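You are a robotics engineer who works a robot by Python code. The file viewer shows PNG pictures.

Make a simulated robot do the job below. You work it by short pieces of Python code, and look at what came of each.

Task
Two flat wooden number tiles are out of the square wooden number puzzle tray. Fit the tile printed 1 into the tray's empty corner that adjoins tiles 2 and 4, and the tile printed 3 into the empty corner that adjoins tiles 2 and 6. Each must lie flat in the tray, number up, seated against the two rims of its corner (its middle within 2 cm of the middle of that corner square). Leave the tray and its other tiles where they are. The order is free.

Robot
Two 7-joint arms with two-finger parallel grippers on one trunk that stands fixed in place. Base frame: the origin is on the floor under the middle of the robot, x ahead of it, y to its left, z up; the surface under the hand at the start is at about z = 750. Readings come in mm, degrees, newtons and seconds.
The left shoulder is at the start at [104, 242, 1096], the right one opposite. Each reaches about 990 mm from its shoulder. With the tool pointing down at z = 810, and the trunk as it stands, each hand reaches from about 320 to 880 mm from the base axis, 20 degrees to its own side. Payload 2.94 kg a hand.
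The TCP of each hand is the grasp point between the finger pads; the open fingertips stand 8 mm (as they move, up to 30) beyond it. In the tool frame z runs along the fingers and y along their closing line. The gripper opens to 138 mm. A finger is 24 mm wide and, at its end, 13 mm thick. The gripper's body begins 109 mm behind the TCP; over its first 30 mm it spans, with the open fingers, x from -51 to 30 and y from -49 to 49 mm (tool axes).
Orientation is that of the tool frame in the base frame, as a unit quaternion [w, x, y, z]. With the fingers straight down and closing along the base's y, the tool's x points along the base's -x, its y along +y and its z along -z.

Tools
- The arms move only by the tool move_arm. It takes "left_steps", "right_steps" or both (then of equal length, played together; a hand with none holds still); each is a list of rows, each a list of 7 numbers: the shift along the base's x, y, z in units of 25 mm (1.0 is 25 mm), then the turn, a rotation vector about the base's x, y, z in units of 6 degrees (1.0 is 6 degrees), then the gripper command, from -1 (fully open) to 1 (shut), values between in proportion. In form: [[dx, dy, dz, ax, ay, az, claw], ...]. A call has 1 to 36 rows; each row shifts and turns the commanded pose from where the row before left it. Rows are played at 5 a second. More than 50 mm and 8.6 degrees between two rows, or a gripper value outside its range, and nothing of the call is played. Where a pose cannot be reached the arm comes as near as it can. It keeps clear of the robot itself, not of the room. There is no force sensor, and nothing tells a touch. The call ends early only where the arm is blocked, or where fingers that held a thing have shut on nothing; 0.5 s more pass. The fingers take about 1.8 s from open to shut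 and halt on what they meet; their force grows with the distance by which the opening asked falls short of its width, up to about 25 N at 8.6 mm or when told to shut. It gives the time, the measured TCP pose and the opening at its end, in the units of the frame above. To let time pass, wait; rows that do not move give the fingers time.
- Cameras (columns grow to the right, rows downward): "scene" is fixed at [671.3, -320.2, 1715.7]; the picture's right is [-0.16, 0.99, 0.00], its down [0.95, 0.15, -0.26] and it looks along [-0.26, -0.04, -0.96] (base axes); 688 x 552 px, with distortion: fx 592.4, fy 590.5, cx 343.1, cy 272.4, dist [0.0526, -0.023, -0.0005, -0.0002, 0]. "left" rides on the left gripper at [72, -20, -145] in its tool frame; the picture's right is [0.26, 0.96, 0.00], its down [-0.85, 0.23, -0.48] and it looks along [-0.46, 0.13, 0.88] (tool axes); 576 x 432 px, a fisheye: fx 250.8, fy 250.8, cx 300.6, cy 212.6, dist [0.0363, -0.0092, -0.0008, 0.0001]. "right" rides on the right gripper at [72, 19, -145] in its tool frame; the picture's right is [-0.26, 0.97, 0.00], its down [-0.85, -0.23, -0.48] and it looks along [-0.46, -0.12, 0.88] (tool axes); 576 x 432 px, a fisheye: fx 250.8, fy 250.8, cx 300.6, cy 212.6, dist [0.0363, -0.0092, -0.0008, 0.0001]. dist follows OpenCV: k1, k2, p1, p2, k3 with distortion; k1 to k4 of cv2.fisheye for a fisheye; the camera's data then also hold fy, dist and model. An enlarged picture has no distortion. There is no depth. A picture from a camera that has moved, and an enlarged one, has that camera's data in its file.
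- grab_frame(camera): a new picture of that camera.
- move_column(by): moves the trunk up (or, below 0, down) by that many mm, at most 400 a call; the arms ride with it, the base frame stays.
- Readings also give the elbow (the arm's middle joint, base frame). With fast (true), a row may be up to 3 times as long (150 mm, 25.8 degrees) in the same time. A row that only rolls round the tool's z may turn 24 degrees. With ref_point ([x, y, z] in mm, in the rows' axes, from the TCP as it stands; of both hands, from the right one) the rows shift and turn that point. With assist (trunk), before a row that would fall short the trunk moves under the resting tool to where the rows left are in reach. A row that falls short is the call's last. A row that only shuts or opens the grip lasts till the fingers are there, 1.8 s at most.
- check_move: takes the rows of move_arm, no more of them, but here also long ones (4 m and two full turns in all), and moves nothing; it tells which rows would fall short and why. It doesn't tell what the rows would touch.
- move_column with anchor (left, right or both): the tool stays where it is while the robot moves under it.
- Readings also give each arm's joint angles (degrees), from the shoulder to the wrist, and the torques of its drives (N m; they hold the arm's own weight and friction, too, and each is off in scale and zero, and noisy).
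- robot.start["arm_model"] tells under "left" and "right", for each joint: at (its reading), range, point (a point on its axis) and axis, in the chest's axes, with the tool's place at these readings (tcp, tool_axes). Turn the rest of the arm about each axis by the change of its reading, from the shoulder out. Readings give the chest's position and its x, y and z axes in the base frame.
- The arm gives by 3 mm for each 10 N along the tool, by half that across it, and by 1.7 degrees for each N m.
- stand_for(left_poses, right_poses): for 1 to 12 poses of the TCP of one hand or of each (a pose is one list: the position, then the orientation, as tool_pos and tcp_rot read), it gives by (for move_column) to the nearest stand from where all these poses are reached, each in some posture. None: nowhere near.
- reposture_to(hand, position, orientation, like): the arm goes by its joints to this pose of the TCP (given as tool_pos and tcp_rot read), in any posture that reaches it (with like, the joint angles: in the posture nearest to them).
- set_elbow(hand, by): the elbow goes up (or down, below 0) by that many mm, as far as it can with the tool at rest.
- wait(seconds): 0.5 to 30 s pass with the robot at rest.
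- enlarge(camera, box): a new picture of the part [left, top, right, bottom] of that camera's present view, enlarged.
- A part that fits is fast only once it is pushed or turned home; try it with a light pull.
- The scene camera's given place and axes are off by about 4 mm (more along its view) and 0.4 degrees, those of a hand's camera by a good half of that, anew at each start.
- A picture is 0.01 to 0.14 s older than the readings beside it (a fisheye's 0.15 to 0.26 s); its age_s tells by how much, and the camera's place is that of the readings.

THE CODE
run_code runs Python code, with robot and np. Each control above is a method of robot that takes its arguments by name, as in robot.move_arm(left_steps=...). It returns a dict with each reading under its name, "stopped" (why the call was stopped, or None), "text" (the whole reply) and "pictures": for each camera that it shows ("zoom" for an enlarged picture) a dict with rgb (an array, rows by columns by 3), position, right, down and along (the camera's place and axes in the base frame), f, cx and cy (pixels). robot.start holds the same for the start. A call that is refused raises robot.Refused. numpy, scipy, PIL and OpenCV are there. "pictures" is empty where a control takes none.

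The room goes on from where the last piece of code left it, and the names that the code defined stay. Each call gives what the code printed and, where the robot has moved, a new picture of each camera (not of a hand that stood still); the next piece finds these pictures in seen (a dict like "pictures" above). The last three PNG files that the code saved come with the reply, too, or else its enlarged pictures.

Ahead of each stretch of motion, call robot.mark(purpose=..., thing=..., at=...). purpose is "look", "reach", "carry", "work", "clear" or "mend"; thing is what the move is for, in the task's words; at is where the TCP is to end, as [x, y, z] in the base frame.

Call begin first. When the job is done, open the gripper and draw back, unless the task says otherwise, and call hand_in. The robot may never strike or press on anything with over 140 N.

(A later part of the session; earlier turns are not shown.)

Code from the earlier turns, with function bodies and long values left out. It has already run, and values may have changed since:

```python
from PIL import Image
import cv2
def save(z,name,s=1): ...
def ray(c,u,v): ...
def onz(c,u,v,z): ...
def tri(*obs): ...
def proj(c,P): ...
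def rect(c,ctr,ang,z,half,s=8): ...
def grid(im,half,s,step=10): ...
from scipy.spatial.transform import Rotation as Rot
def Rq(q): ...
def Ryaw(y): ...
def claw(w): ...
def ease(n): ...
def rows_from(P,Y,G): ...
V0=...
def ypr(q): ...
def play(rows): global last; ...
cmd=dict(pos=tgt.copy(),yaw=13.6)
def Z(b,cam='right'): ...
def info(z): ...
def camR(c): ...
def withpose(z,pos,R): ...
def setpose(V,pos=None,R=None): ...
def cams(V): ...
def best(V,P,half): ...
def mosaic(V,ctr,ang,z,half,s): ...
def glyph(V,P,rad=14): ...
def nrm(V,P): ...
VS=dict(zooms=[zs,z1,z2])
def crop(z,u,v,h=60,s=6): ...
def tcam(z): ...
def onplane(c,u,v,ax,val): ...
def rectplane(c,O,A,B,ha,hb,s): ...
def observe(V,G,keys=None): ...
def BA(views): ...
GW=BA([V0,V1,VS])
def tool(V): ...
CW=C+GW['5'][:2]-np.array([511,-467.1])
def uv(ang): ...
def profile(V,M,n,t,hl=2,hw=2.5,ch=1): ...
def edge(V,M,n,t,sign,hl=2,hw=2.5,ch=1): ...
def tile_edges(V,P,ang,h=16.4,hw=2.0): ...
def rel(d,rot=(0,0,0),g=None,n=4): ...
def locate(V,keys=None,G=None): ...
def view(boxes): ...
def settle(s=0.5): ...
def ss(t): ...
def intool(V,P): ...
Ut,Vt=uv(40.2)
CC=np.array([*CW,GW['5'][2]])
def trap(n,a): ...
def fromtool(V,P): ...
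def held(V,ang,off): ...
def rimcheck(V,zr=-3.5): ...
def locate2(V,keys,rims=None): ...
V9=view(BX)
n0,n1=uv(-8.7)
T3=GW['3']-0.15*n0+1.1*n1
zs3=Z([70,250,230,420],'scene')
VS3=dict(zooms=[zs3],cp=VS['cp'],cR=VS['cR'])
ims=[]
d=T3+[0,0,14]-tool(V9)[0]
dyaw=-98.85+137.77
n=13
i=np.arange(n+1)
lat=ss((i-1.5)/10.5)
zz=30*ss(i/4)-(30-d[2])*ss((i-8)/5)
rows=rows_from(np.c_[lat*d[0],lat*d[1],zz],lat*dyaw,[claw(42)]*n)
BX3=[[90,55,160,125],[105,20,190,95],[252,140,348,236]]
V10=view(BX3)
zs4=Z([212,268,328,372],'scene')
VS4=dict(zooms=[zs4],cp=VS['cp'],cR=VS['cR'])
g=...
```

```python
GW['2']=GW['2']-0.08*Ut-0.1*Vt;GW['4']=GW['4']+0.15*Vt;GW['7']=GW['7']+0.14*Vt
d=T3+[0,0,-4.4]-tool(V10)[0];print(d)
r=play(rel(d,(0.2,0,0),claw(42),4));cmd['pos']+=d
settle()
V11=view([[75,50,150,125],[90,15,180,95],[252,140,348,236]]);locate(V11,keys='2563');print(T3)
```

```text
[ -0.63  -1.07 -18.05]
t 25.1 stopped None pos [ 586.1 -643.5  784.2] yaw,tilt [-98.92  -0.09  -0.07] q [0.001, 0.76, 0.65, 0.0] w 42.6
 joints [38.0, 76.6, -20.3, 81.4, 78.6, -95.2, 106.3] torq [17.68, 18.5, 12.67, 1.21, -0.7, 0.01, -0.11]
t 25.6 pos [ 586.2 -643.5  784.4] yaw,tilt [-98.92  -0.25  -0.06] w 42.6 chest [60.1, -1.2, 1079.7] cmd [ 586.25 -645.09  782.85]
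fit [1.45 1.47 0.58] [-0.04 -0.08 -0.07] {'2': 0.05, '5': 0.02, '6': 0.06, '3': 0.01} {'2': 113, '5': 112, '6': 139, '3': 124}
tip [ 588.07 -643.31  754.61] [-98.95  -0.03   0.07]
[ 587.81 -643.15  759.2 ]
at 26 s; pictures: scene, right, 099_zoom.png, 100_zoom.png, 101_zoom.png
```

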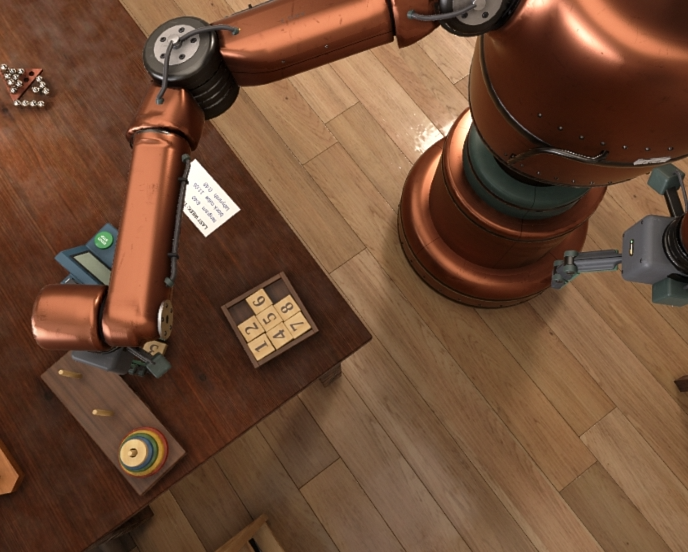

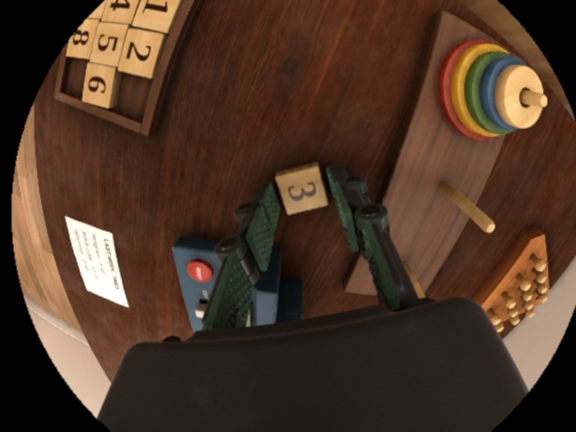

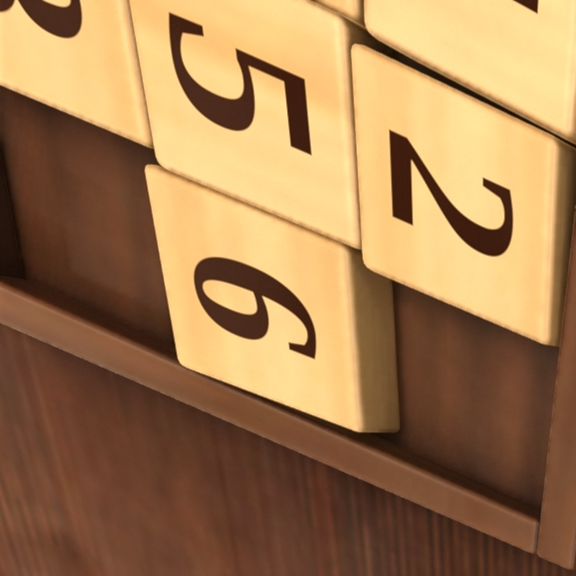

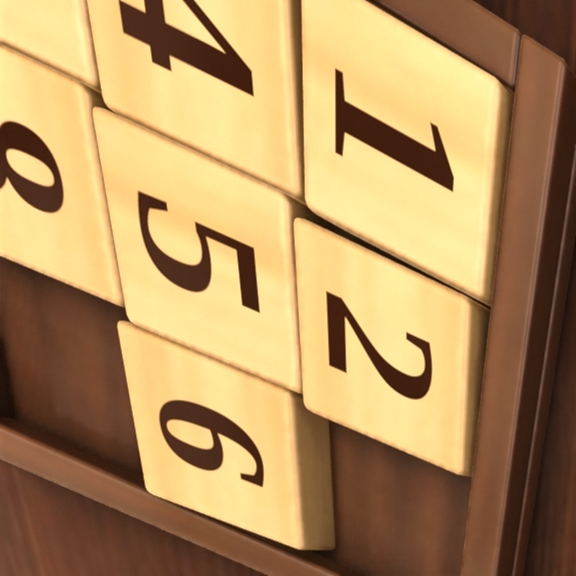

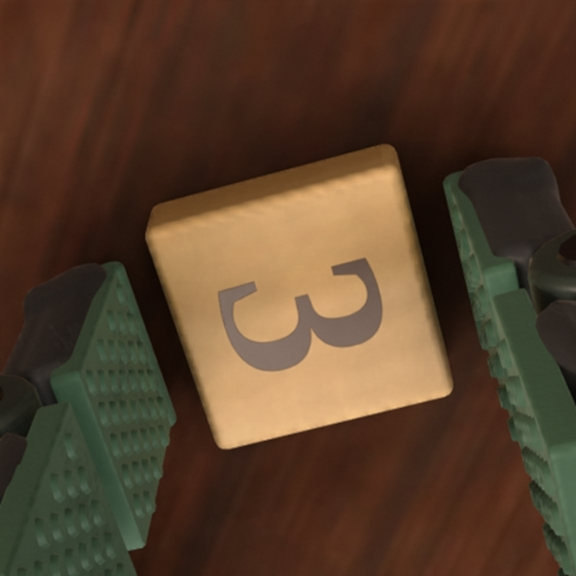

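```python
g,_=glyph(V11,GW['3']);tile_edges(V11,g,-98.7);print(intool(V11,g))
r=play([[0,0,0,0,0,0,claw(27.5)]])
settle()
V12=view([[75,50,150,125],[90,15,180,95],[252,140,348,236]]);locate(V12,keys='25631')
g,_=glyph(V12,GW['3']);print(g,intool(V12,g));tile_edges(V12,g,-98.7)
save(V12['zooms'][-1],'a.png')
```

```text
0 15.04 -98.7 slope -0.53 rms 0.0
    1 16.65 -98.93 slope 0.01 rms 0.04
    2 17.71 -98.9 slope 0.34 rms 0.02
    3 16.21 -98.58 slope -0.2 rms 0.02
[-1.89  1.17 26.21]
t 27.1 stopped None pos [ 586.8 -643.9  784.4] yaw,tilt [-98.92  -0.09  -0.07] q [0.001, 0.76, 0.65, 0.0] w 33.4
 joints [38.0, 76.6, -20.2, 81.4, 78.6, -95.3, 106.2] torq [16.89, 18.04, 11.67, 0.7, -0.67, -0.07, -0.08]
t 27.6 pos [ 586.8 -643.9  784.4] yaw,tilt [-98.92  -0.09  -0.07] w 33.4 chest [60.0, -1.1, 1079.7] cmd [ 586.25 -645.09  782.85]
fit [1.42 1.58 1.21] [-0.04  0.05 -0.06] {'2': 0.01, '5': 0.03, '6': 0.02, '1': 0.01} {'2': 113, '5': 113, '6': 139, '1': 101}
tip [ 588.02 -643.56  755.73] [-98.88  -0.04   0.  ]
Traceback (most recent call last):
  File "code30", line 6, in <module>
    g,_=glyph(V12,GW['3']);print(g,intool(V12,g));tile_edges(V12,g,-98.7)
    ^^^
TypeError: cannot unpack non-iterable NoneType object
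at 28 s; pictures: scene, right, 105_zoom.png, 106_zoom.png, 107_zoom.png
```

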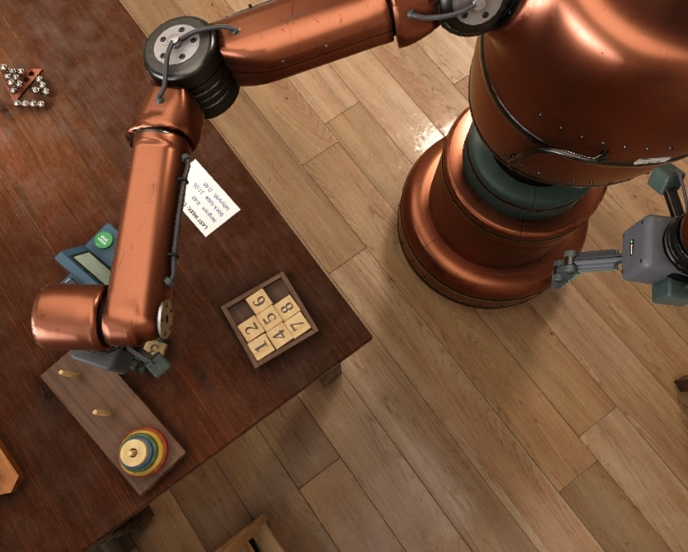

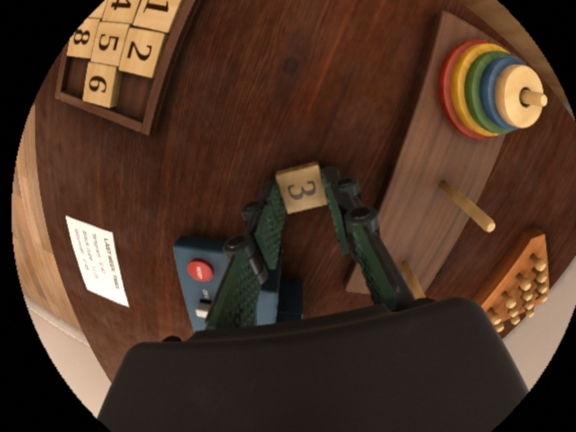

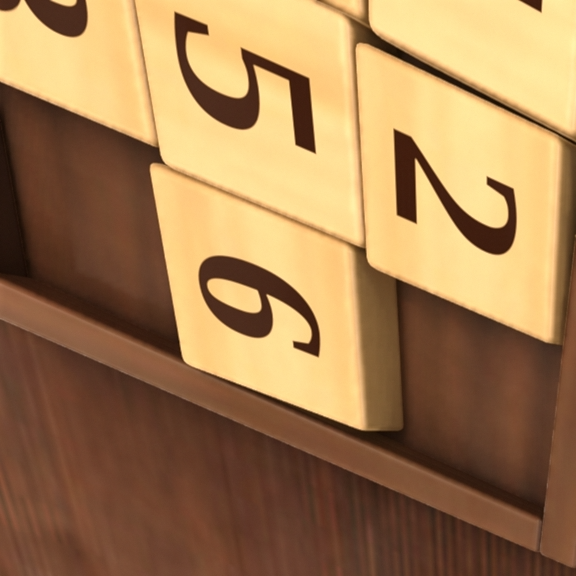

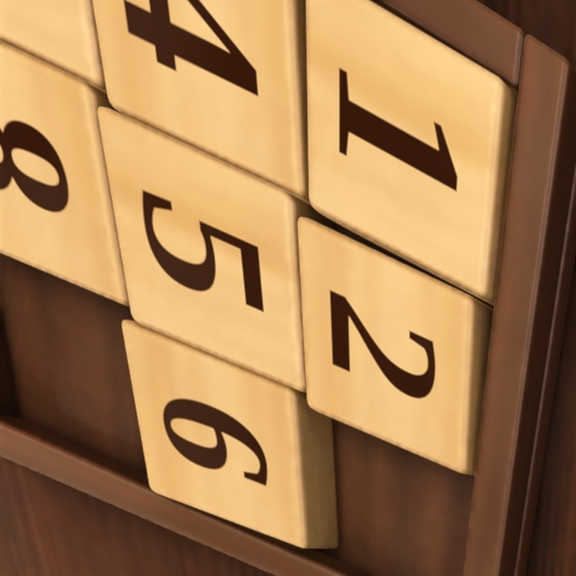

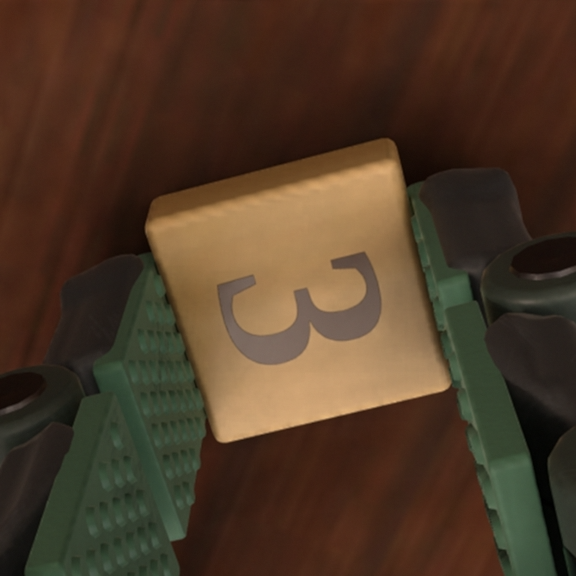

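```python
KER=cv2.getStructuringElement(cv2.MORPH_RECT,(71,71))
def glyph(V,P,rad=13.5):
    c=best(V,P,10.5)
    if c is None: return None
    P=np.array(P,float);s=10;half=16
    g=(np.arange(2*half*s)+0.5)/s-half;uu,vv=np.meshgrid(g,-g);disk=uu**2+vv**2<rad**2
    for it in range(2):
        im=cv2.GaussianBlur(rect(c,P,0,P[2],half,s)[...,0],(0,0),1)
        im=im/np.maximum(1,cv2.morphologyEx(im,cv2.MORPH_CLOSE,KER))
        lo=np.percentile(im[disk],8)
        if lo>0.88: return None
        n,lab,stt,cen=cv2.connectedComponentsWithStats((im<(0.99+lo)/2).astype(np.uint8))
        m=np.zeros_like(disk)
        for k in range(1,n):
            x,y,w,h,a=stt[k]
            if x>0 and y>0 and x+w<im.shape[1] and y+h<im.shape[0] and a>2500 and disk[int(cen[k][1]),int(cen[k][0])]: m|=lab==k
        if m.sum()==0: return None
        P=P+[uu[m].mean(),vv[m].mean(),0]
    return P,m.sum()/s/s
g,ar=glyph(V11,GW['3']);print(g,ar,intool(V11,g));tile_edges(V11,g,-98.7)
g,ar=glyph(V12,GW['3']+[0,0,0.15]);print(g,ar,intool(V12,g));tile_edges(V12,g,-98.7)
assert 105<ar<135 and np.linalg.norm(g-GW['3'])<1.5
GH=intool(V12,g);OFF=(-1.0,0.05)
K3=CC-34.05*Ut-34.1*Vt;ANG=42.0
n0,n1=uv(-98.7);T3=g+OFF[0]*n0+OFF[1]*n1
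dyaw=(ANG-180)+98.7;Rz=Rot.from_euler('z',dyaw,degrees=True);ax=tool(V12)[0]
d=K3-Rz.apply((T3-ax)*[1,1,0])-ax; d[2]=(K3[2]+10.2+4.0)-T3[2];print(K3,d,dyaw)
n=14;i=np.arange(n+1)
lat=ss((i-2)/10.);zz=32*ss(i/5)-(32-d[2])*ss((i-9)/5)
rows=rows_from(np.c_[lat*d[0],lat*d[1],zz],lat*dyaw,[claw(27.5)]*n)
robot.mark(purpose='carry',thing='tile 3',at=(cmd['pos']+d-[0,0,10]).round(1).tolist())
r=play(rows);cmd['pos']+=d
settle()
```

```text
[ 587.85 -644.38  759.2 ] 120.85999999999999 [-2.    1.24 26.21]
    0 14.92 -98.7 slope -0.53 rms 0.0
    1 16.57 -98.88 slope 0.01 rms 0.05
    2 17.81 -98.86 slope 0.34 rms 0.02
    3 16.27 -98.6 slope -0.2 rms 0.01
[ 587.88 -644.11  759.35] 122.33 [-1.47  1.24 27.17]
    0 15.02 -99.03 slope -0.52 rms 0.01
    1 15.51 -99.25 slope 0.01 rms 0.26
    2 17.83 -99.17 slope 0.33 rms 0.01
    3 15.66 -99.7 slope -0.2 rms 0.24
[ 504.25 -516.26  764.29] [-84.09 127.    19.13] -39.3
t 30.6 stopped None pos [ 502.  -517.1  803.7] yaw,tilt [-138.06    0.08   -0.21] q [0.0, 0.934, 0.358, 0.002] w 33.4
 joints [18.1, 85.4, -7.1, 115.9, 86.1, -92.5, 169.8] torq [12.2, 16.58, 13.15, -0.6, -0.72, -0.11, -0.14]
t 31.1 pos [ 502.  -517.2  803.5] yaw,tilt [-138.06    0.08   -0.21] w 33.4 chest [60.0, -1.2, 1079.8] cmd [ 502.16 -518.08  801.99]
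at 31 s; pictures: scene, right
```

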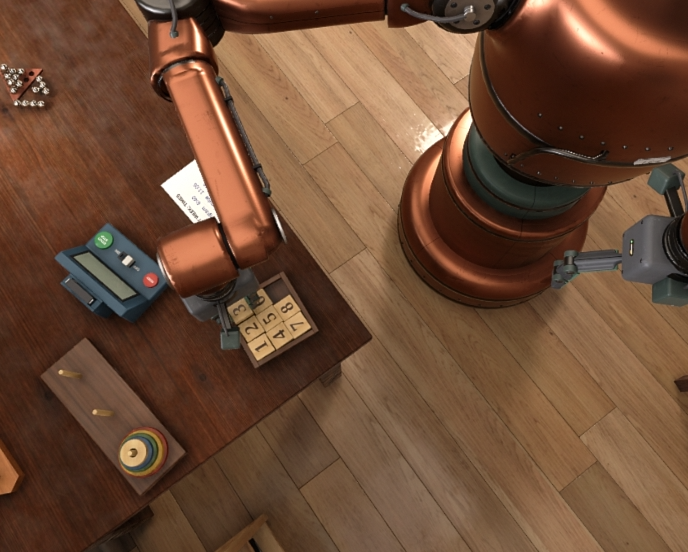

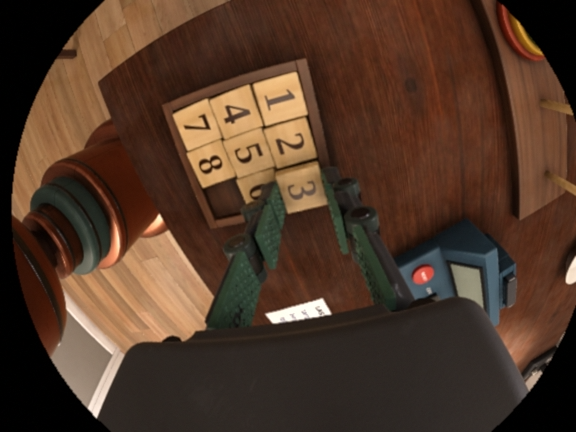

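```python
BX=[[160,90,260,190],[180,145,276,241],[225,55,335,175],[252,140,348,236]]
OFF=(-1.12,0.07)
V13=view(BX);locate(V13,keys='124578');rimcheck(V13);T=held(V13,ANG-180,OFF)
zs5=Z([190,262,305,354],'scene');VS5=dict(zooms=[zs5],cp=VS['cp'],cR=VS['cR']);print('scene',glyph(VS5,fromtool(V13,GH)))
```

```text
fit [2.23 0.37 0.13] [0.   0.03 0.01] {'2': 0.04, '4': 0.08, '5': 0.02, '7': 0.03, '8': 0.0, '1': 0.06} {'2': 113, '4': 135, '5': 113, '7': 92, '8': 155, '1': 103}
tip [ 503.8  -517.09  773.78] [-137.93    0.19   -0.09]
rim 0 -0.09 outer [58.78 58.82 58.78   nan 58.74 58.7 ]
rim 1 -0.56 outer [58.62 58.58 58.62 58.62 58.66 58.7 ]
rim 2 -0.49 outer [59.06 59.1  57.26 59.42 58.98 58.38]
rim 3 -0.02 outer [57.38 58.1  59.14 58.98 58.98 58.98]
pred [ 503.33 -517.44  777.4 ] seen [ 503.24 -517.34  777.4 ] 122.04 in tool [-1.47  1.11 27.17]
    0 14.98 -138.06 slope -0.52 rms 0.02
    1 15.83 -137.98 slope 0.01 rms 0.44
    2 17.75 -138.2 slope 0.33 rms 0.02
    3 15.45 -137.82 slope -0.2 rms 0.08
tile in tray uv -34.394759665847836 -34.314047831679865 top above others 13.114112957176417
scene (array([ 503.29, -517.38,  777.4 ]), np.float64(116.92999999999999))
at 31 s; pictures: 114_zoom.png, 115_zoom.png, 116_zoom.png
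```

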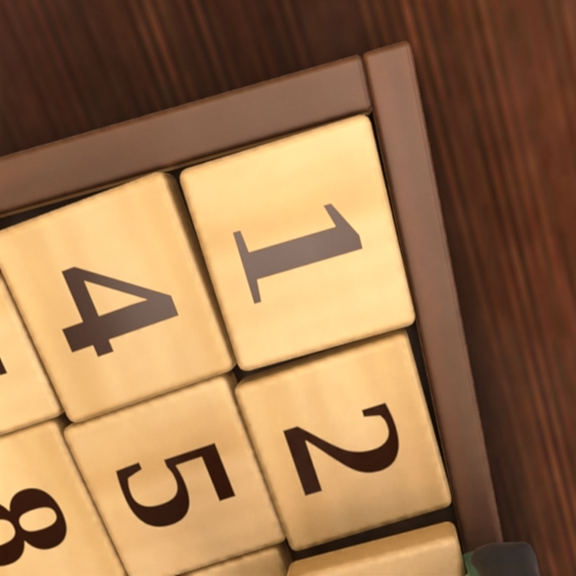

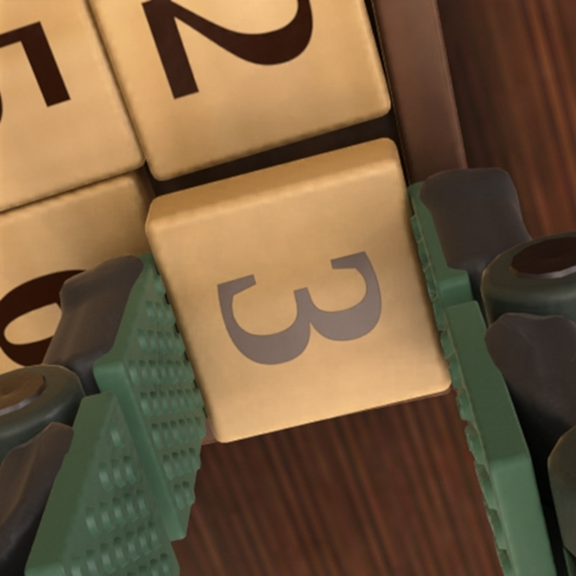

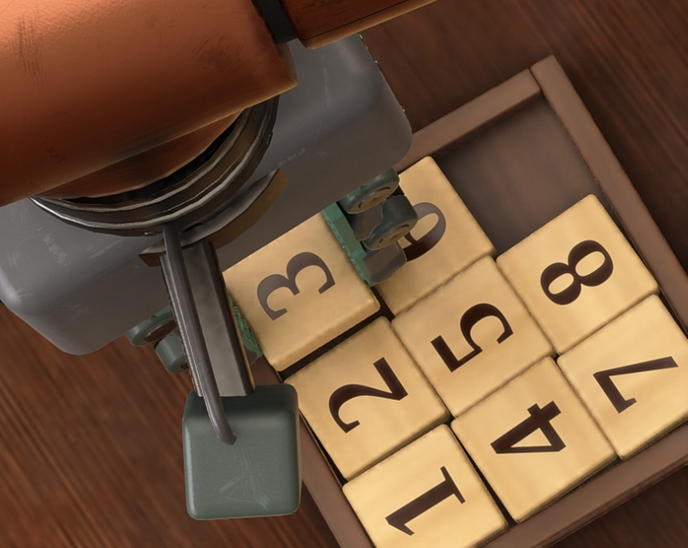

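```python
d=0.42*Ut+0.3*Vt+np.array([0,0,-5.4])
rows=[[*((d*[a,a,0]+[0,0,b*d[2]])/25),0,0,0,claw(27.5)] for a,b in((0.7,0.25),(0.3,0.4),(0,0.35))]
r=play([[float(x) for x in q] for q in rows]);cmd['pos']+=d
settle()
V14=view(BX);locate(V14,keys='14578');T=held(V14,ANG-180,OFF);g2=glyph(V14,GW['2'])[0]-GW['2'];print('tile2 moved',g2@Ut,g2@Vt)
save(V14['zooms'][-1],'a.png')
```

```text
t 31.8 stopped None pos [ 501.6 -516.3  799.5] yaw,tilt [-138.06    0.08   -0.21] q [0.0, 0.934, 0.358, 0.002] w 33.4
 joints [17.8, 85.2, -7.3, 115.9, 85.6, -92.2, 169.8] torq [10.14, 15.16, 10.91, -0.76, -0.49, -0.12, -0.18]
t 32.3 pos [ 501.7 -516.2  799.4] yaw,tilt [-138.06    0.04   -0.11] w 33.4 chest [59.7, -1.0, 1079.9] cmd [ 502.29 -517.58  796.59]
fit [0.62 1.33 0.28] [-0.   -0.07 -0.19] {'4': 0.09, '5': 0.03, '7': 0.05, '8': 0.01, '1': 0.06} {'4': 134, '5': 112, '7': 92, '8': 156, '1': 104}
tip [ 503.67 -516.67  770.56] [-137.91    0.28   -0.01]
pred [ 503.21 -517.03  774.19] seen [ 503.11 -516.96  774.19] 122.30999999999999 in tool [-1.49  1.12 27.17]
    0 14.97 -137.84 slope -0.52 rms 0.01
    1 15.83 -137.94 slope 0.01 rms 0.46
    2 17.76 -138.04 slope 0.33 rms 0.02
    3 15.48 -137.84 slope -0.2 rms 0.07
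tile in tray uv -34.24422521945213 -33.93662826309537 top above others 9.898760254139347
tile2 moved -0.14515071616296504 -0.013299237164086146
at 32 s; pictures: scene, right, a.png
```

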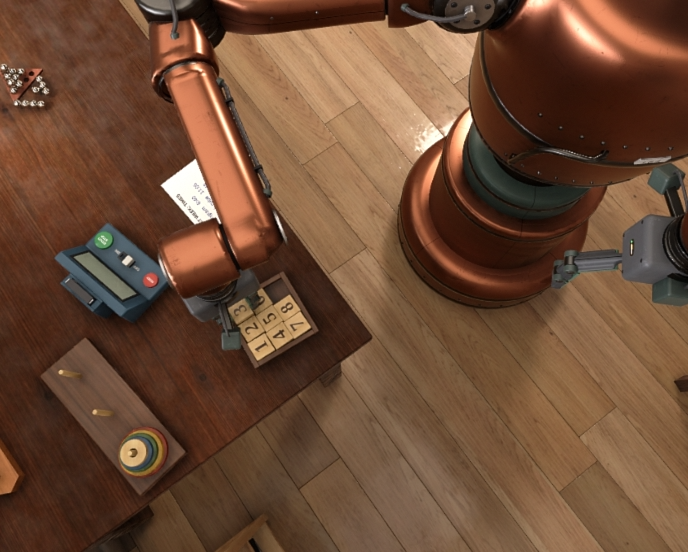

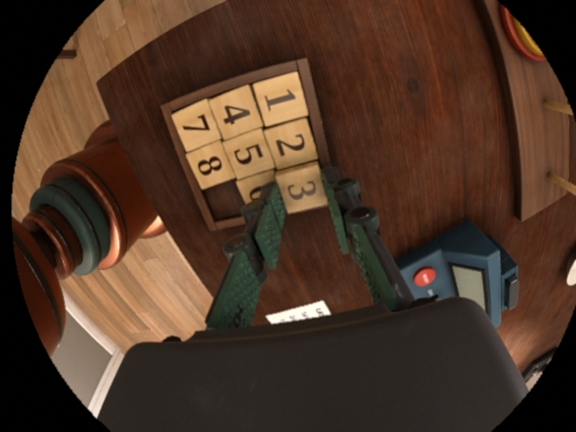

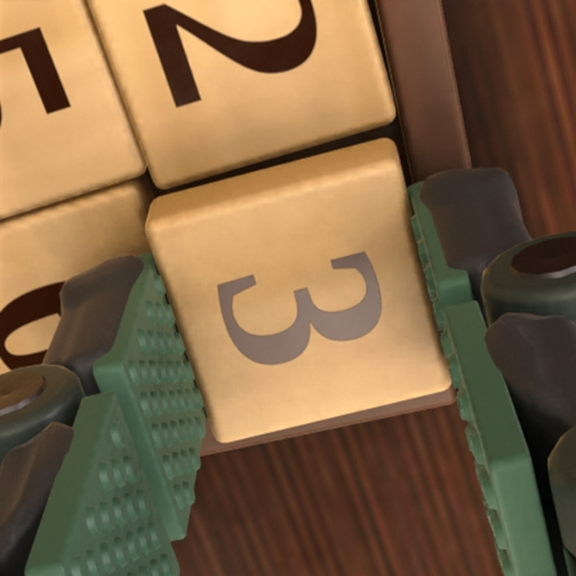

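```python
robot.mark(purpose='mend',thing='tile 3',at=(cmd['pos']-0.6*Vt).round(1).tolist())
def small(steps,w=27.5):
    D=[u*Ut+v*Vt+np.array([0,0,z]) for u,v,z in steps]
    play([[*map(float,x/25),0,0,0,claw(w)] for x in D]);cmd['pos']+=np.sum(D,0);settle()
small([(0,0,2.2),(0,-0.3,0.6),(0,-0.3,0),(0,0,-1.3),(0,0,-1.5)])
V15=view(BX);locate(V15,keys='14578');T=held(V15,ANG-180,OFF);g2=glyph(V15,GW['2'])[0]-GW['2'];print('tile2 moved',g2@Ut,g2@Vt)
save(V15['zooms'][-1],'a.png')
```

```text
t 33.5 stopped None pos [ 502.3 -518.   800.3] yaw,tilt [-138.06    0.08   -0.21] q [0.0, 0.934, 0.358, 0.002] w 33.4
 joints [18.1, 85.1, -7.5, 115.7, 85.6, -92.3, 169.7] torq [11.03, 15.38, 11.78, -1.01, -0.79, 0.31, -0.15]
t 34.0 pos [ 502.5 -518.2  800.1] yaw,tilt [-138.06    0.23   -0.28] w 33.4 chest [59.7, -0.9, 1079.9] cmd [ 502.67 -518.04  796.59]
fit [1.48 0.01 1.54] [ 0.02  0.04 -0.16] {'4': 0.06, '5': 0.06, '7': 0.04, '8': 0.02, '1': 0.07} {'4': 135, '5': 113, '7': 92, '8': 156, '1': 104}
tip [ 504.62 -517.    770.44] [-137.87    0.38   -0.2 ]
pred [ 504.15 -517.37  774.07] seen [ 504.05 -517.28  774.07] 122.1 in tool [-1.49  1.11 27.17]
    0 14.94 -137.75 slope -0.51 rms 0.01
    1 15.77 -137.24 slope 0.01 rms 0.32
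    2 17.74 -138.08 slope 0.32 rms 0.02
    3 15.49 -137.73 slope -0.2 rms 0.08
tile in tray uv -33.741599751989135 -34.7893994167267 top above others 9.780313221531515
tile2 moved 0.23749629404276926 -0.31971515871210254
at 34 s; pictures: scene, a.png
```

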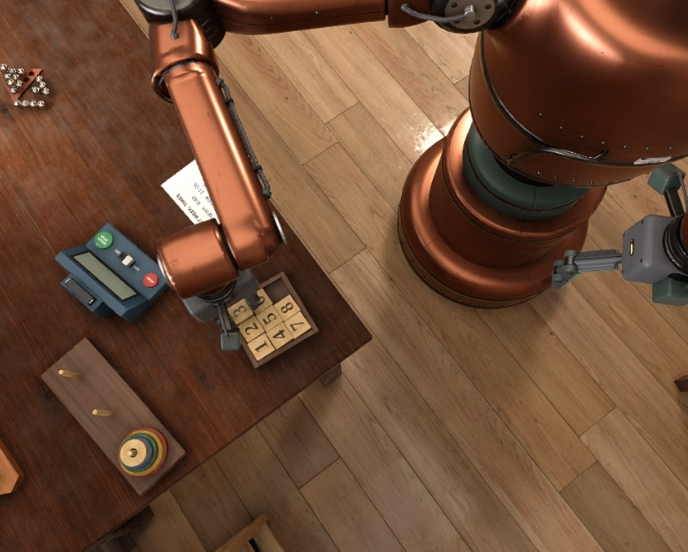

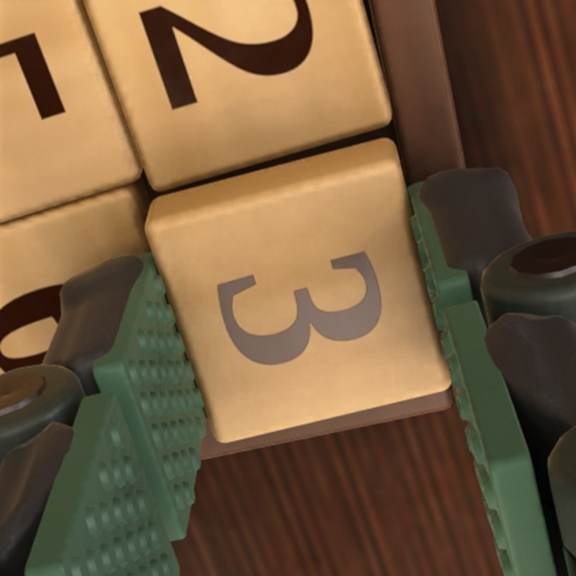

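```python
zs6=Z([190,262,305,354],'scene');VS6=dict(zooms=[zs6],cp=VS['cp'],cR=VS['cR'])
for nm,V in (('13',V13),('14',V14),('15',V15),('s',VS6)):
    print(nm,'tile 2');tile_edges(V,CC-33.2*Vt-0.4*Ut,43.5,hw=1.0)
print('tile1');tile_edges(V15,CC-34.2*Vt+33.9*Ut,41.6,hw=1.0)
rimcheck(V15);rimcheck(VS6);rimcheck(VS)
for k in '124578':
    g=glyph(VS6,GW[k]);g0=glyph(VS4,GW[k])
    if g and g0: e=g[0]-g0[0];print(k,round(e@Ut,2),round(e@Vt,2))
ctr=CC-30*Ut-30*Vt
Image.fromarray(np.hstack([grid(mosaic(V,ctr,40.2,CC[2],30,15),30,15) for V in (V14,V15)])).save('a.png')
Image.fromarray(np.hstack([grid(mosaic(V,ctr,40.2,CC[2],30,15),30,15) for V in (VS4,VS6)])).save('b.png')
```

```text
13 tile 2
    0 16.31 43.64 slope 0.11 rms 0.02
    1 16.01 43.77 slope -0.19 rms 0.01
    2 16.25 43.73 slope -0.29 rms 0.01
    3 16.86 43.77 slope 0.02 rms 0.02
14 tile 2
    0 16.17 43.68 slope 0.12 rms 0.01
    1 15.96 44.34 slope -0.2 rms 0.11
    2 16.32 43.7 slope -0.3 rms 0.01
    3 16.86 43.79 slope 0.02 rms 0.02
15 tile 2
    0 16.49 43.52 slope 0.11 rms 0.01
    1 15.66 43.89 slope -0.2 rms 0.01
    2 15.97 43.56 slope -0.29 rms 0.01
    3 17.17 43.56 slope 0.02 rms 0.02
s tile 2
    0 16.54 43.34 slope 0.22 rms 0.02
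    1 16.07 43.89 slope 0.01 rms 0.01
    2 15.97 43.52 slope -0.25 rms 0.01
    3 16.67 40.94 slope -0.05 rms 0.29
tile1
    0 16.26 41.76 slope -0.07 rms 0.02
    1 16.25 41.64 slope -0.18 rms 0.02
    2 16.5 41.7 slope -0.11 rms 0.01
    3 16.5 41.54 slope 0.0 rms 0.02
rim 0 -0.09 outer [58.86 58.86 58.82   nan 58.74 58.7 ]
rim 1 -0.57 outer [58.66 58.62 58.62 58.62 58.58 58.58]
rim 2 -0.5 outer [59.06 59.1  57.34 59.06 59.02 58.86]
rim 3 -0.02 outer [57.66 59.54 59.22 59.06 59.02 59.02]
rim 0 0.17 outer [  nan   nan   nan 58.26   nan   nan]
rim 1 -0.05 outer [  nan   nan   nan 58.7  58.78 58.46]
rim 2 -0.29 outer [58.98 58.98 59.02 58.06 57.74 58.74]
rim 3 -0.07 outer [59.82 58.78 58.98 59.02   nan   nan]
rim 0 0.17 outer [58.22 58.22 58.22 58.22 58.22 58.22]
rim 1 -0.05 outer [58.74 58.74 58.74 58.7  58.7  58.58]
rim 2 -0.29 outer [58.9  58.98 58.98 58.98 58.98 58.94]
rim 3 -0.07 outer [58.94 58.98 58.98 58.98 59.02 59.02]
2 0.25 -0.27
4 -0.02 -0.03
5 0.03 0.02
7 -0.01 -0.12
8 0.01 -0.04
at 34 s; pictures: a.png, b.png
```

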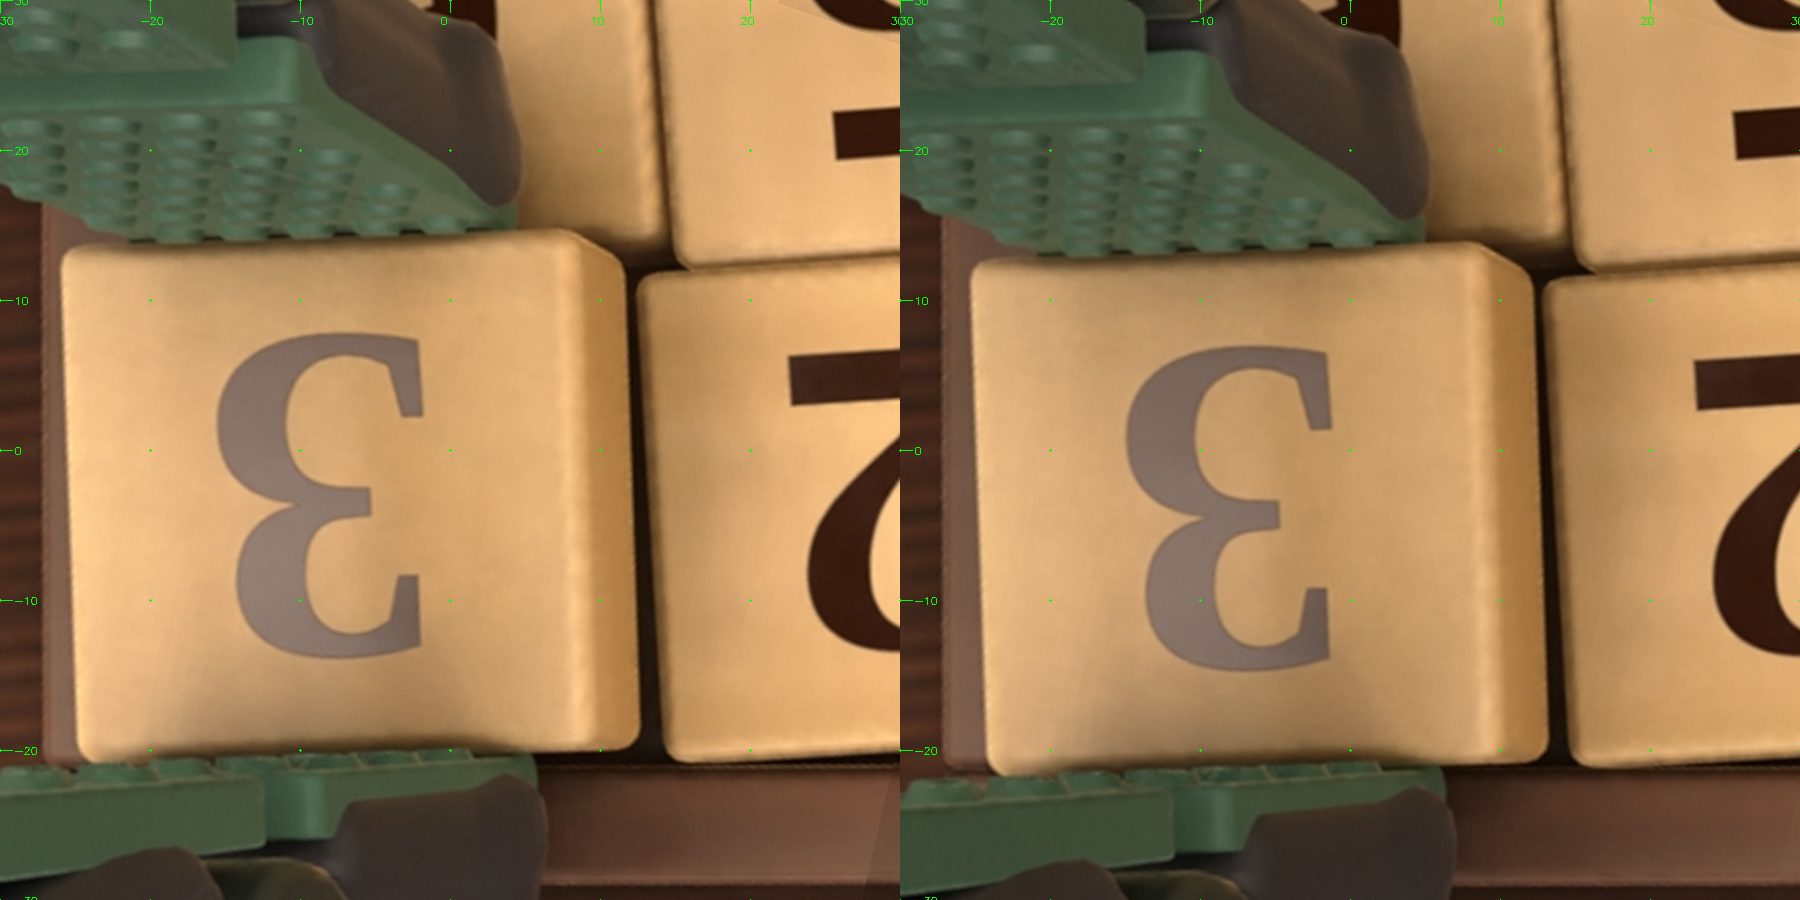

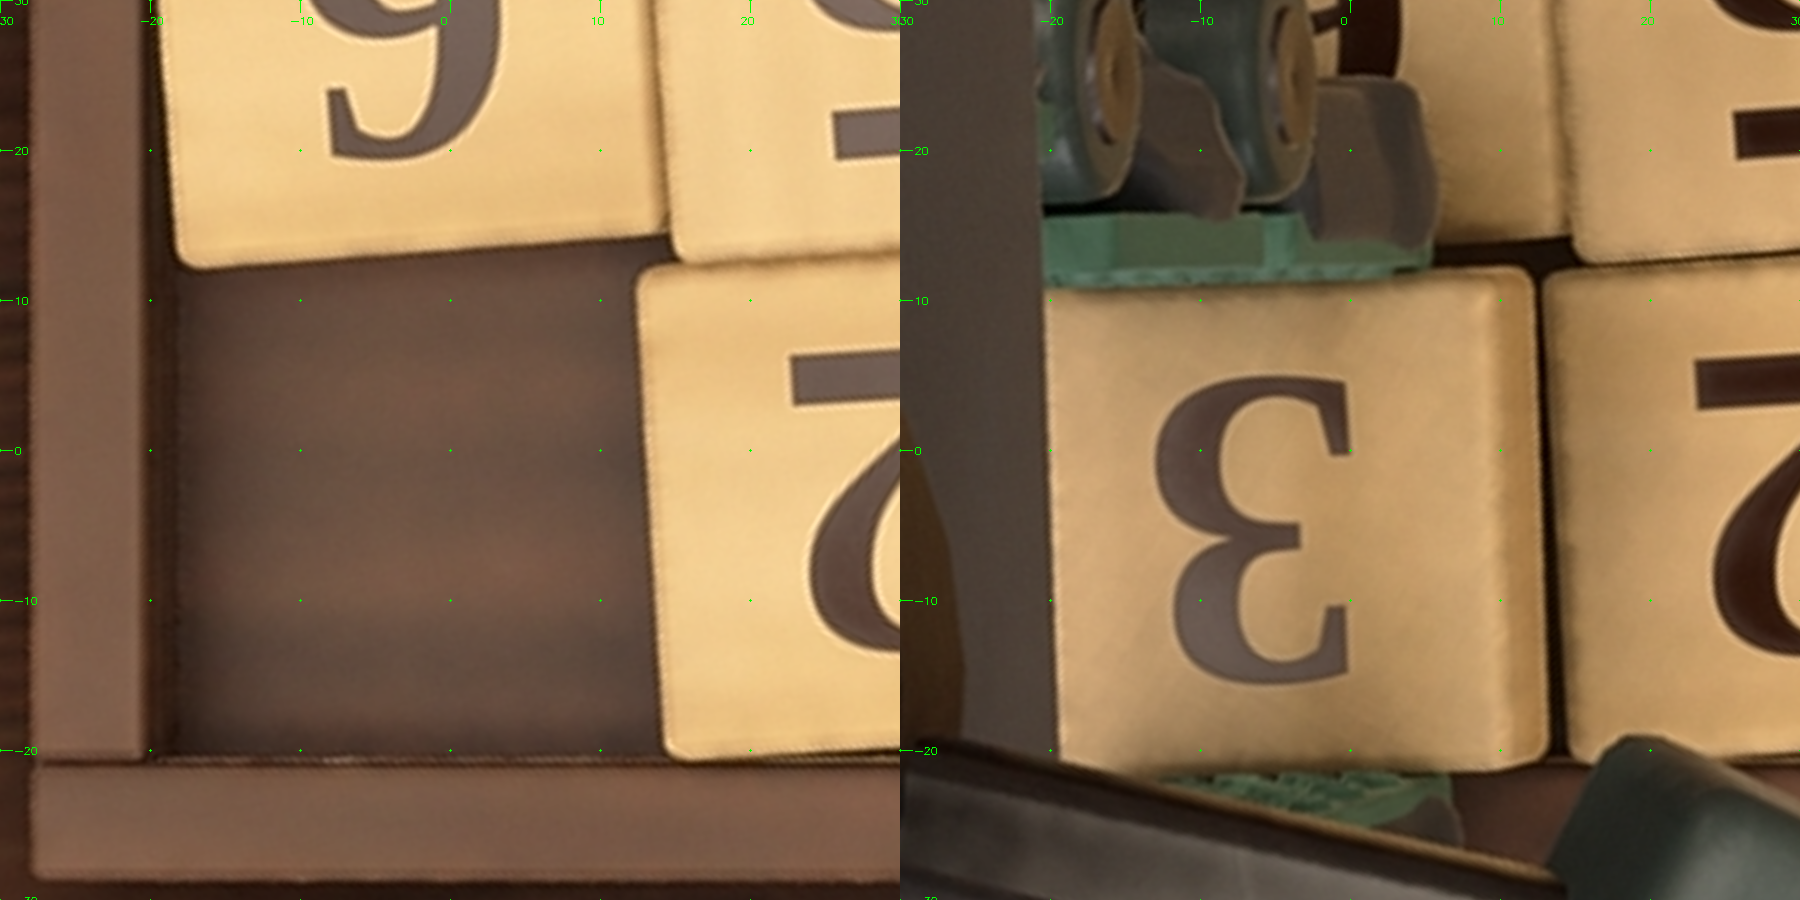

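```python
robot.mark(purpose='mend',thing='tile 3',at=(cmd['pos']-1.4*Ut-0.2*Vt).round(1).tolist())
small([(0,0,2.4),(-0.4,-0.1,1.1),(-0.8,-0.1,0),(-0.2,0,-1.2),(0,0,-1.4),(0,0,-0.9)])
V16=view(BX);locate(V16,keys='14578');T=held(V16,ANG-180,OFF);g2=glyph(V16,GW['2'])[0]-GW['2'];print('tile2 moved',g2@Ut,g2@Vt)
save(V16['zooms'][-1],'a.png')
```

```text
t 35.5 stopped None pos [ 501.2 -518.8  797.8] yaw,tilt [-138.06    0.08   -0.21] q [0.0, 0.934, 0.358, 0.002] w 33.4
 joints [17.5, 85.2, -7.3, 115.8, 85.5, -92.0, 169.6] torq [11.82, 17.26, 13.23, 0.04, -0.78, -0.15, -0.13]
t 36.0 pos [ 501.  -518.9  797.9] yaw,tilt [-138.06    0.08   -0.21] w 33.4 chest [60.0, -1.2, 1079.8] cmd [ 501.73 -519.1   796.59]
fit [2.03 0.62 0.86] [ 0.01  0.01 -0.14] {'4': 0.08, '5': 0.07, '7': 0.04, '8': 0.02, '1': 0.08} {'4': 135, '5': 112, '7': 92, '8': 155, '1': 105}
tip [ 502.83 -518.43  768.1 ] [-137.91    0.29   -0.13]
pred [ 502.36 -518.79  771.73] seen [ 502.26 -518.71  771.73] 122.3 in tool [-1.5   1.11 27.17]
    0 14.95 -137.82 slope -0.52 rms 0.01
    1 15.77 -137.39 slope 0.01 rms 0.34
    2 17.85 -137.96 slope 0.33 rms 0.02
    3 15.49 -137.67 slope -0.2 rms 0.07
tile in tray uv -36.02740108197826 -34.719697421341046 top above others 7.436791884679678
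tile2 moved 0.09773165460494689 -0.2615714019835194
at 36 s; pictures: scene, a.png
```

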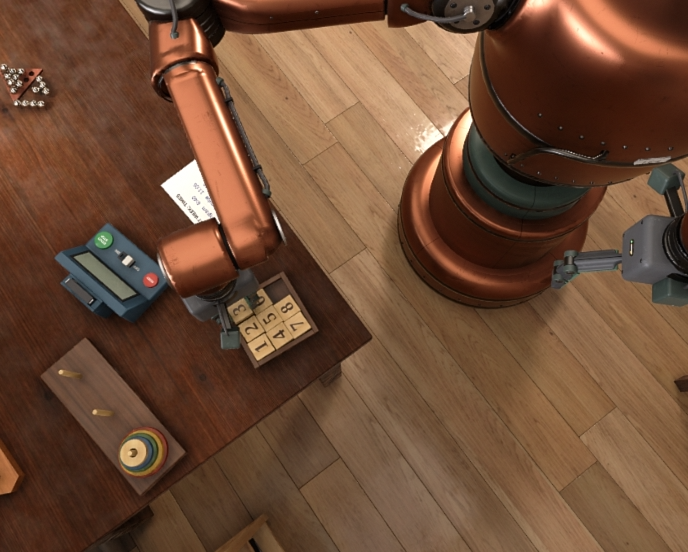

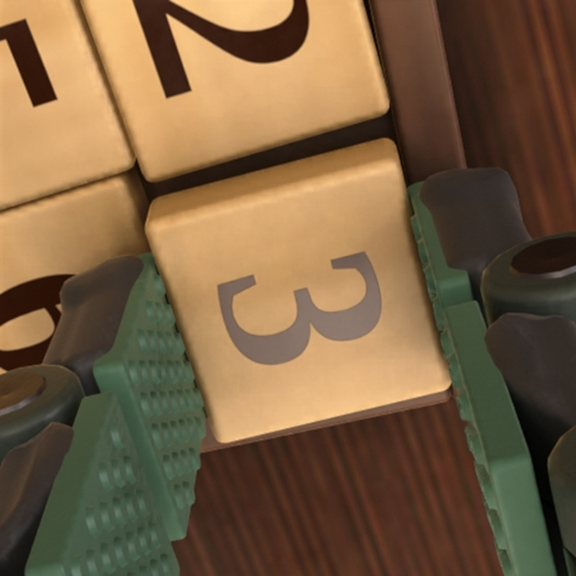

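```python
robot.mark(purpose='carry',thing='tile 3',at=(cmd['pos']+2.3*Ut+1.0*Vt-[0,0,3]).round(1).tolist())
small([(1.2,0.55,0),(1.1,0.45,0)])
V17=view(BX);locate(V17,keys='4578');T=held(V17,ANG-180,OFF)
for k in '21': g2=glyph(V17,GW[k])[0]-GW[k];print('moved',k,g2@Ut,g2@Vt)
rimcheck(V17)
save(V17['zooms'][-1],'a.png')
```

```text
t 36.9 stopped None pos [ 501.4 -516.3  796.3] yaw,tilt [-138.06    0.08   -0.21] q [0.0, 0.934, 0.358, 0.002] w 33.4
 joints [18.1, 84.9, -7.8, 116.0, 85.3, -92.1, 169.9] torq [12.55, 16.44, 13.29, 0.27, -0.73, -0.07, -0.14]
t 37.4 pos [ 501.4 -516.2  796.2] yaw,tilt [-138.06    0.08   -0.21] w 33.4 chest [60.0, -1.2, 1079.8] cmd [ 502.84 -516.85  796.59]
fit [-0.24 -0.18  1.08] [ 0.1   0.04 -0.02] {'4': 0.01, '5': 0.03, '7': 0.02, '8': 0.03} {'4': 135, '7': 93, '8': 156, '5': 113}
tip [ 504.09 -515.9   767.8 ] [-138.02    0.42   -0.25]
pred [ 503.61 -516.27  771.42] seen [ 503.51 -516.18  771.42] 122.05 in tool [-1.49  1.11 27.17]
    0 14.93 -137.9 slope -0.51 rms 0.01
    1 15.82 -138.06 slope 0.01 rms 0.45
    2 17.77 -138.1 slope 0.32 rms 0.02
    3 15.57 -138.74 slope -0.2 rms 0.23
tile in tray uv -33.44098314613086 -33.59970469813447 top above others 7.135950883679357
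moved 2 0.4550940183160606 -0.2804746772590817
moved 1 -0.12435799283806831 -0.21701900588119594
rim 0 -0.09 outer [58.78 58.82 58.82   nan 58.86 58.86]
rim 1 -0.57 outer [58.74 58.7  58.66 58.66 58.66 58.66]
rim 2 -0.51 outer [59.02 59.06 59.86 59.1  59.1  59.1 ]
rim 3 -0.03 outer [57.82 58.18 59.26 59.18 59.22 59.22]
at 37 s; pictures: scene, a.png
```

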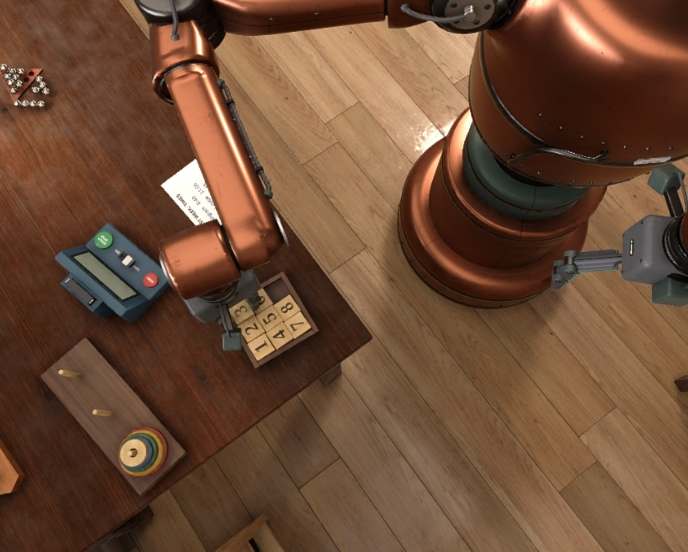

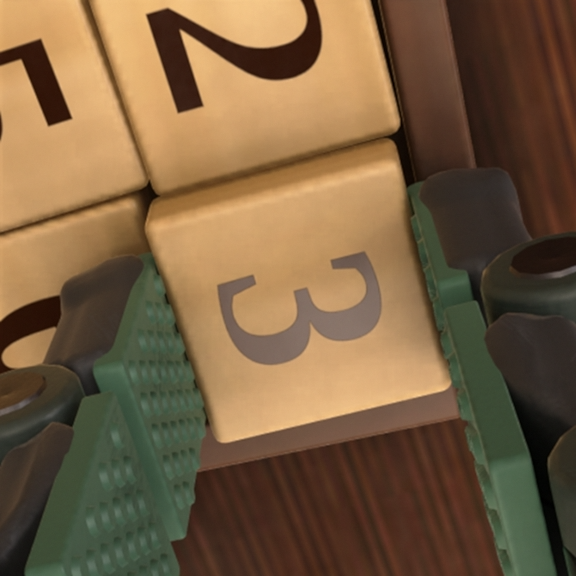

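```python
small([(-0.05,-0.05,-0.9),(-0.15,-0.15,-1.1),(-0.2,-0.2,-0.7)])
V18=view(BX);locate(V18,keys='4578');T=held(V18,ANG-180,OFF)
save(V18['zooms'][-1],'a.png')
```

```text
t 38.1 stopped None pos [ 502.2 -516.8  795.1] yaw,tilt [-138.06    0.08   -0.21] q [0.0, 0.934, 0.358, 0.002] w 33.4
 joints [18.1, 84.7, -7.9, 115.8, 85.1, -92.1, 169.9] torq [11.84, 16.45, 13.27, -0.7, -0.82, -0.04, -0.15]
t 38.6 pos [ 502.2 -516.9  795.1] yaw,tilt [-138.06    0.08   -0.21] w 33.4 chest [60.0, -1.1, 1079.8] cmd [ 502.8  -517.41  793.89]
fit [ 1.15 -0.06  0.9 ] [ 0.1  -0.04 -0.07] {'4': 0.02, '7': 0.04, '8': 0.02} {'4': 135, '5': 112, '7': 92, '8': 155}
tip [ 504.4  -516.41  766.34] [-138.05    0.37   -0.27]
pred [ 503.92 -516.77  769.96] seen [ 503.82 -516.69  769.96] 122.22 in tool [-1.49  1.11 27.17]
    0 14.94 -138.04 slope -0.51 rms 0.02
    1 15.82 -138.16 slope 0.01 rms 0.43
    2 17.76 -138.06 slope 0.32 rms 0.02
    3 15.57 -138.78 slope -0.2 rms 0.23
tile in tray uv -33.527073837963975 -34.19116035200562 top above others 5.670942768586656
at 39 s; pictures: scene, a.png
```

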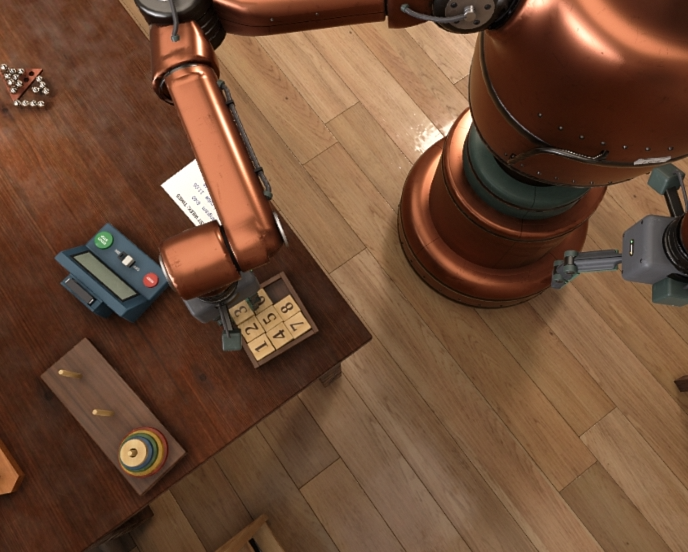

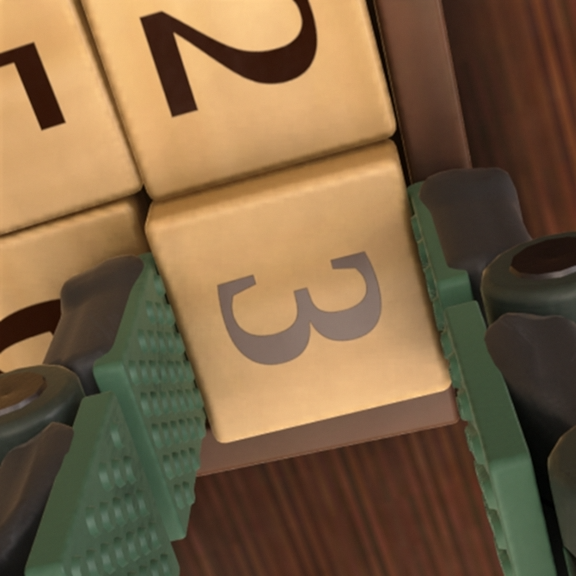

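```python
robot.mark(purpose='clear',thing='tile 3',at=cmd['pos'].round(1).tolist())
r=play([[0,0,0,0,0,0,claw(42)]])
settle()
V19=view(BX+[[215,115,311,211]]);locate(V19,keys='4578')
g,ar=glyph(V19,K3);print(g,ar);tile_edges(V19,g,ANG-180)
n0,n1=uv(ANG-180);T=g+OFF[0]*n0+OFF[1]*n1;print((T-CC)@Ut,(T-CC)@Vt)
zs7=Z([205,268,328,372],'scene');VS7=dict(zooms=[zs7],cp=VS['cp'],cR=VS['cR'])
def height(Va,Vb,P):
    a=glyph(Va,P);b=glyph(Vb,P)
    if a is None or b is None: return None
    ca=cams(Va)[0];cb=cams(Vb)[0];return tri((ca,*proj(ca,a[0])),(cb,*proj(cb,b[0])))
print('3',height(V19,VS7,K3),'5',height(V19,VS7,GW['5']))
save(V19['zooms'][3],'a.png');save(zs7,'b.png')
```

```text
t 39.5 stopped None pos [ 502.  -516.9  795.1] yaw,tilt [-138.06    0.15   -0.07] q [-0.001, 0.934, 0.358, 0.001] w 42.0
 joints [18.1, 84.7, -7.9, 115.8, 85.2, -92.1, 169.8] torq [11.47, 16.82, 13.04, 0.18, -0.47, -0.12, -0.16]
t 40.0 pos [ 501.9 -516.8  795.1] yaw,tilt [-138.06    0.15   -0.07] w 42.0 chest [60.0, -1.1, 1079.8] cmd [ 502.8  -517.41  793.89]
fit [ 0.86 -0.18  0.97] [ 0.19 -0.02 -0.07] {'4': 0.03, '5': 0.01, '7': 0.05, '8': 0.03} {'4': 135, '5': 115, '7': 93, '8': 156}
tip [ 504.03 -516.29  766.33] [-138.03    0.42   -0.3 ]
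[ 503.22 -516.67  764.29] 121.12
    0 14.95 -138.68 slope -0.5 rms 0.01
    1 16.62 -138.59 slope 0.01 rms 0.02
    2 17.62 -138.65 slope 0.31 rms 0.02
    3 16.23 -138.57 slope -0.2 rms 0.02
-33.97949957794869 -33.78844296840431
3 (array([ 503.21, -516.6 ,  764.23]), [0.1, 0.1]) 5 (array([ 508.07, -468.61,  763.91]), [0.0, 0.0])
at 40 s; pictures: scene, right, a.png, b.png
```

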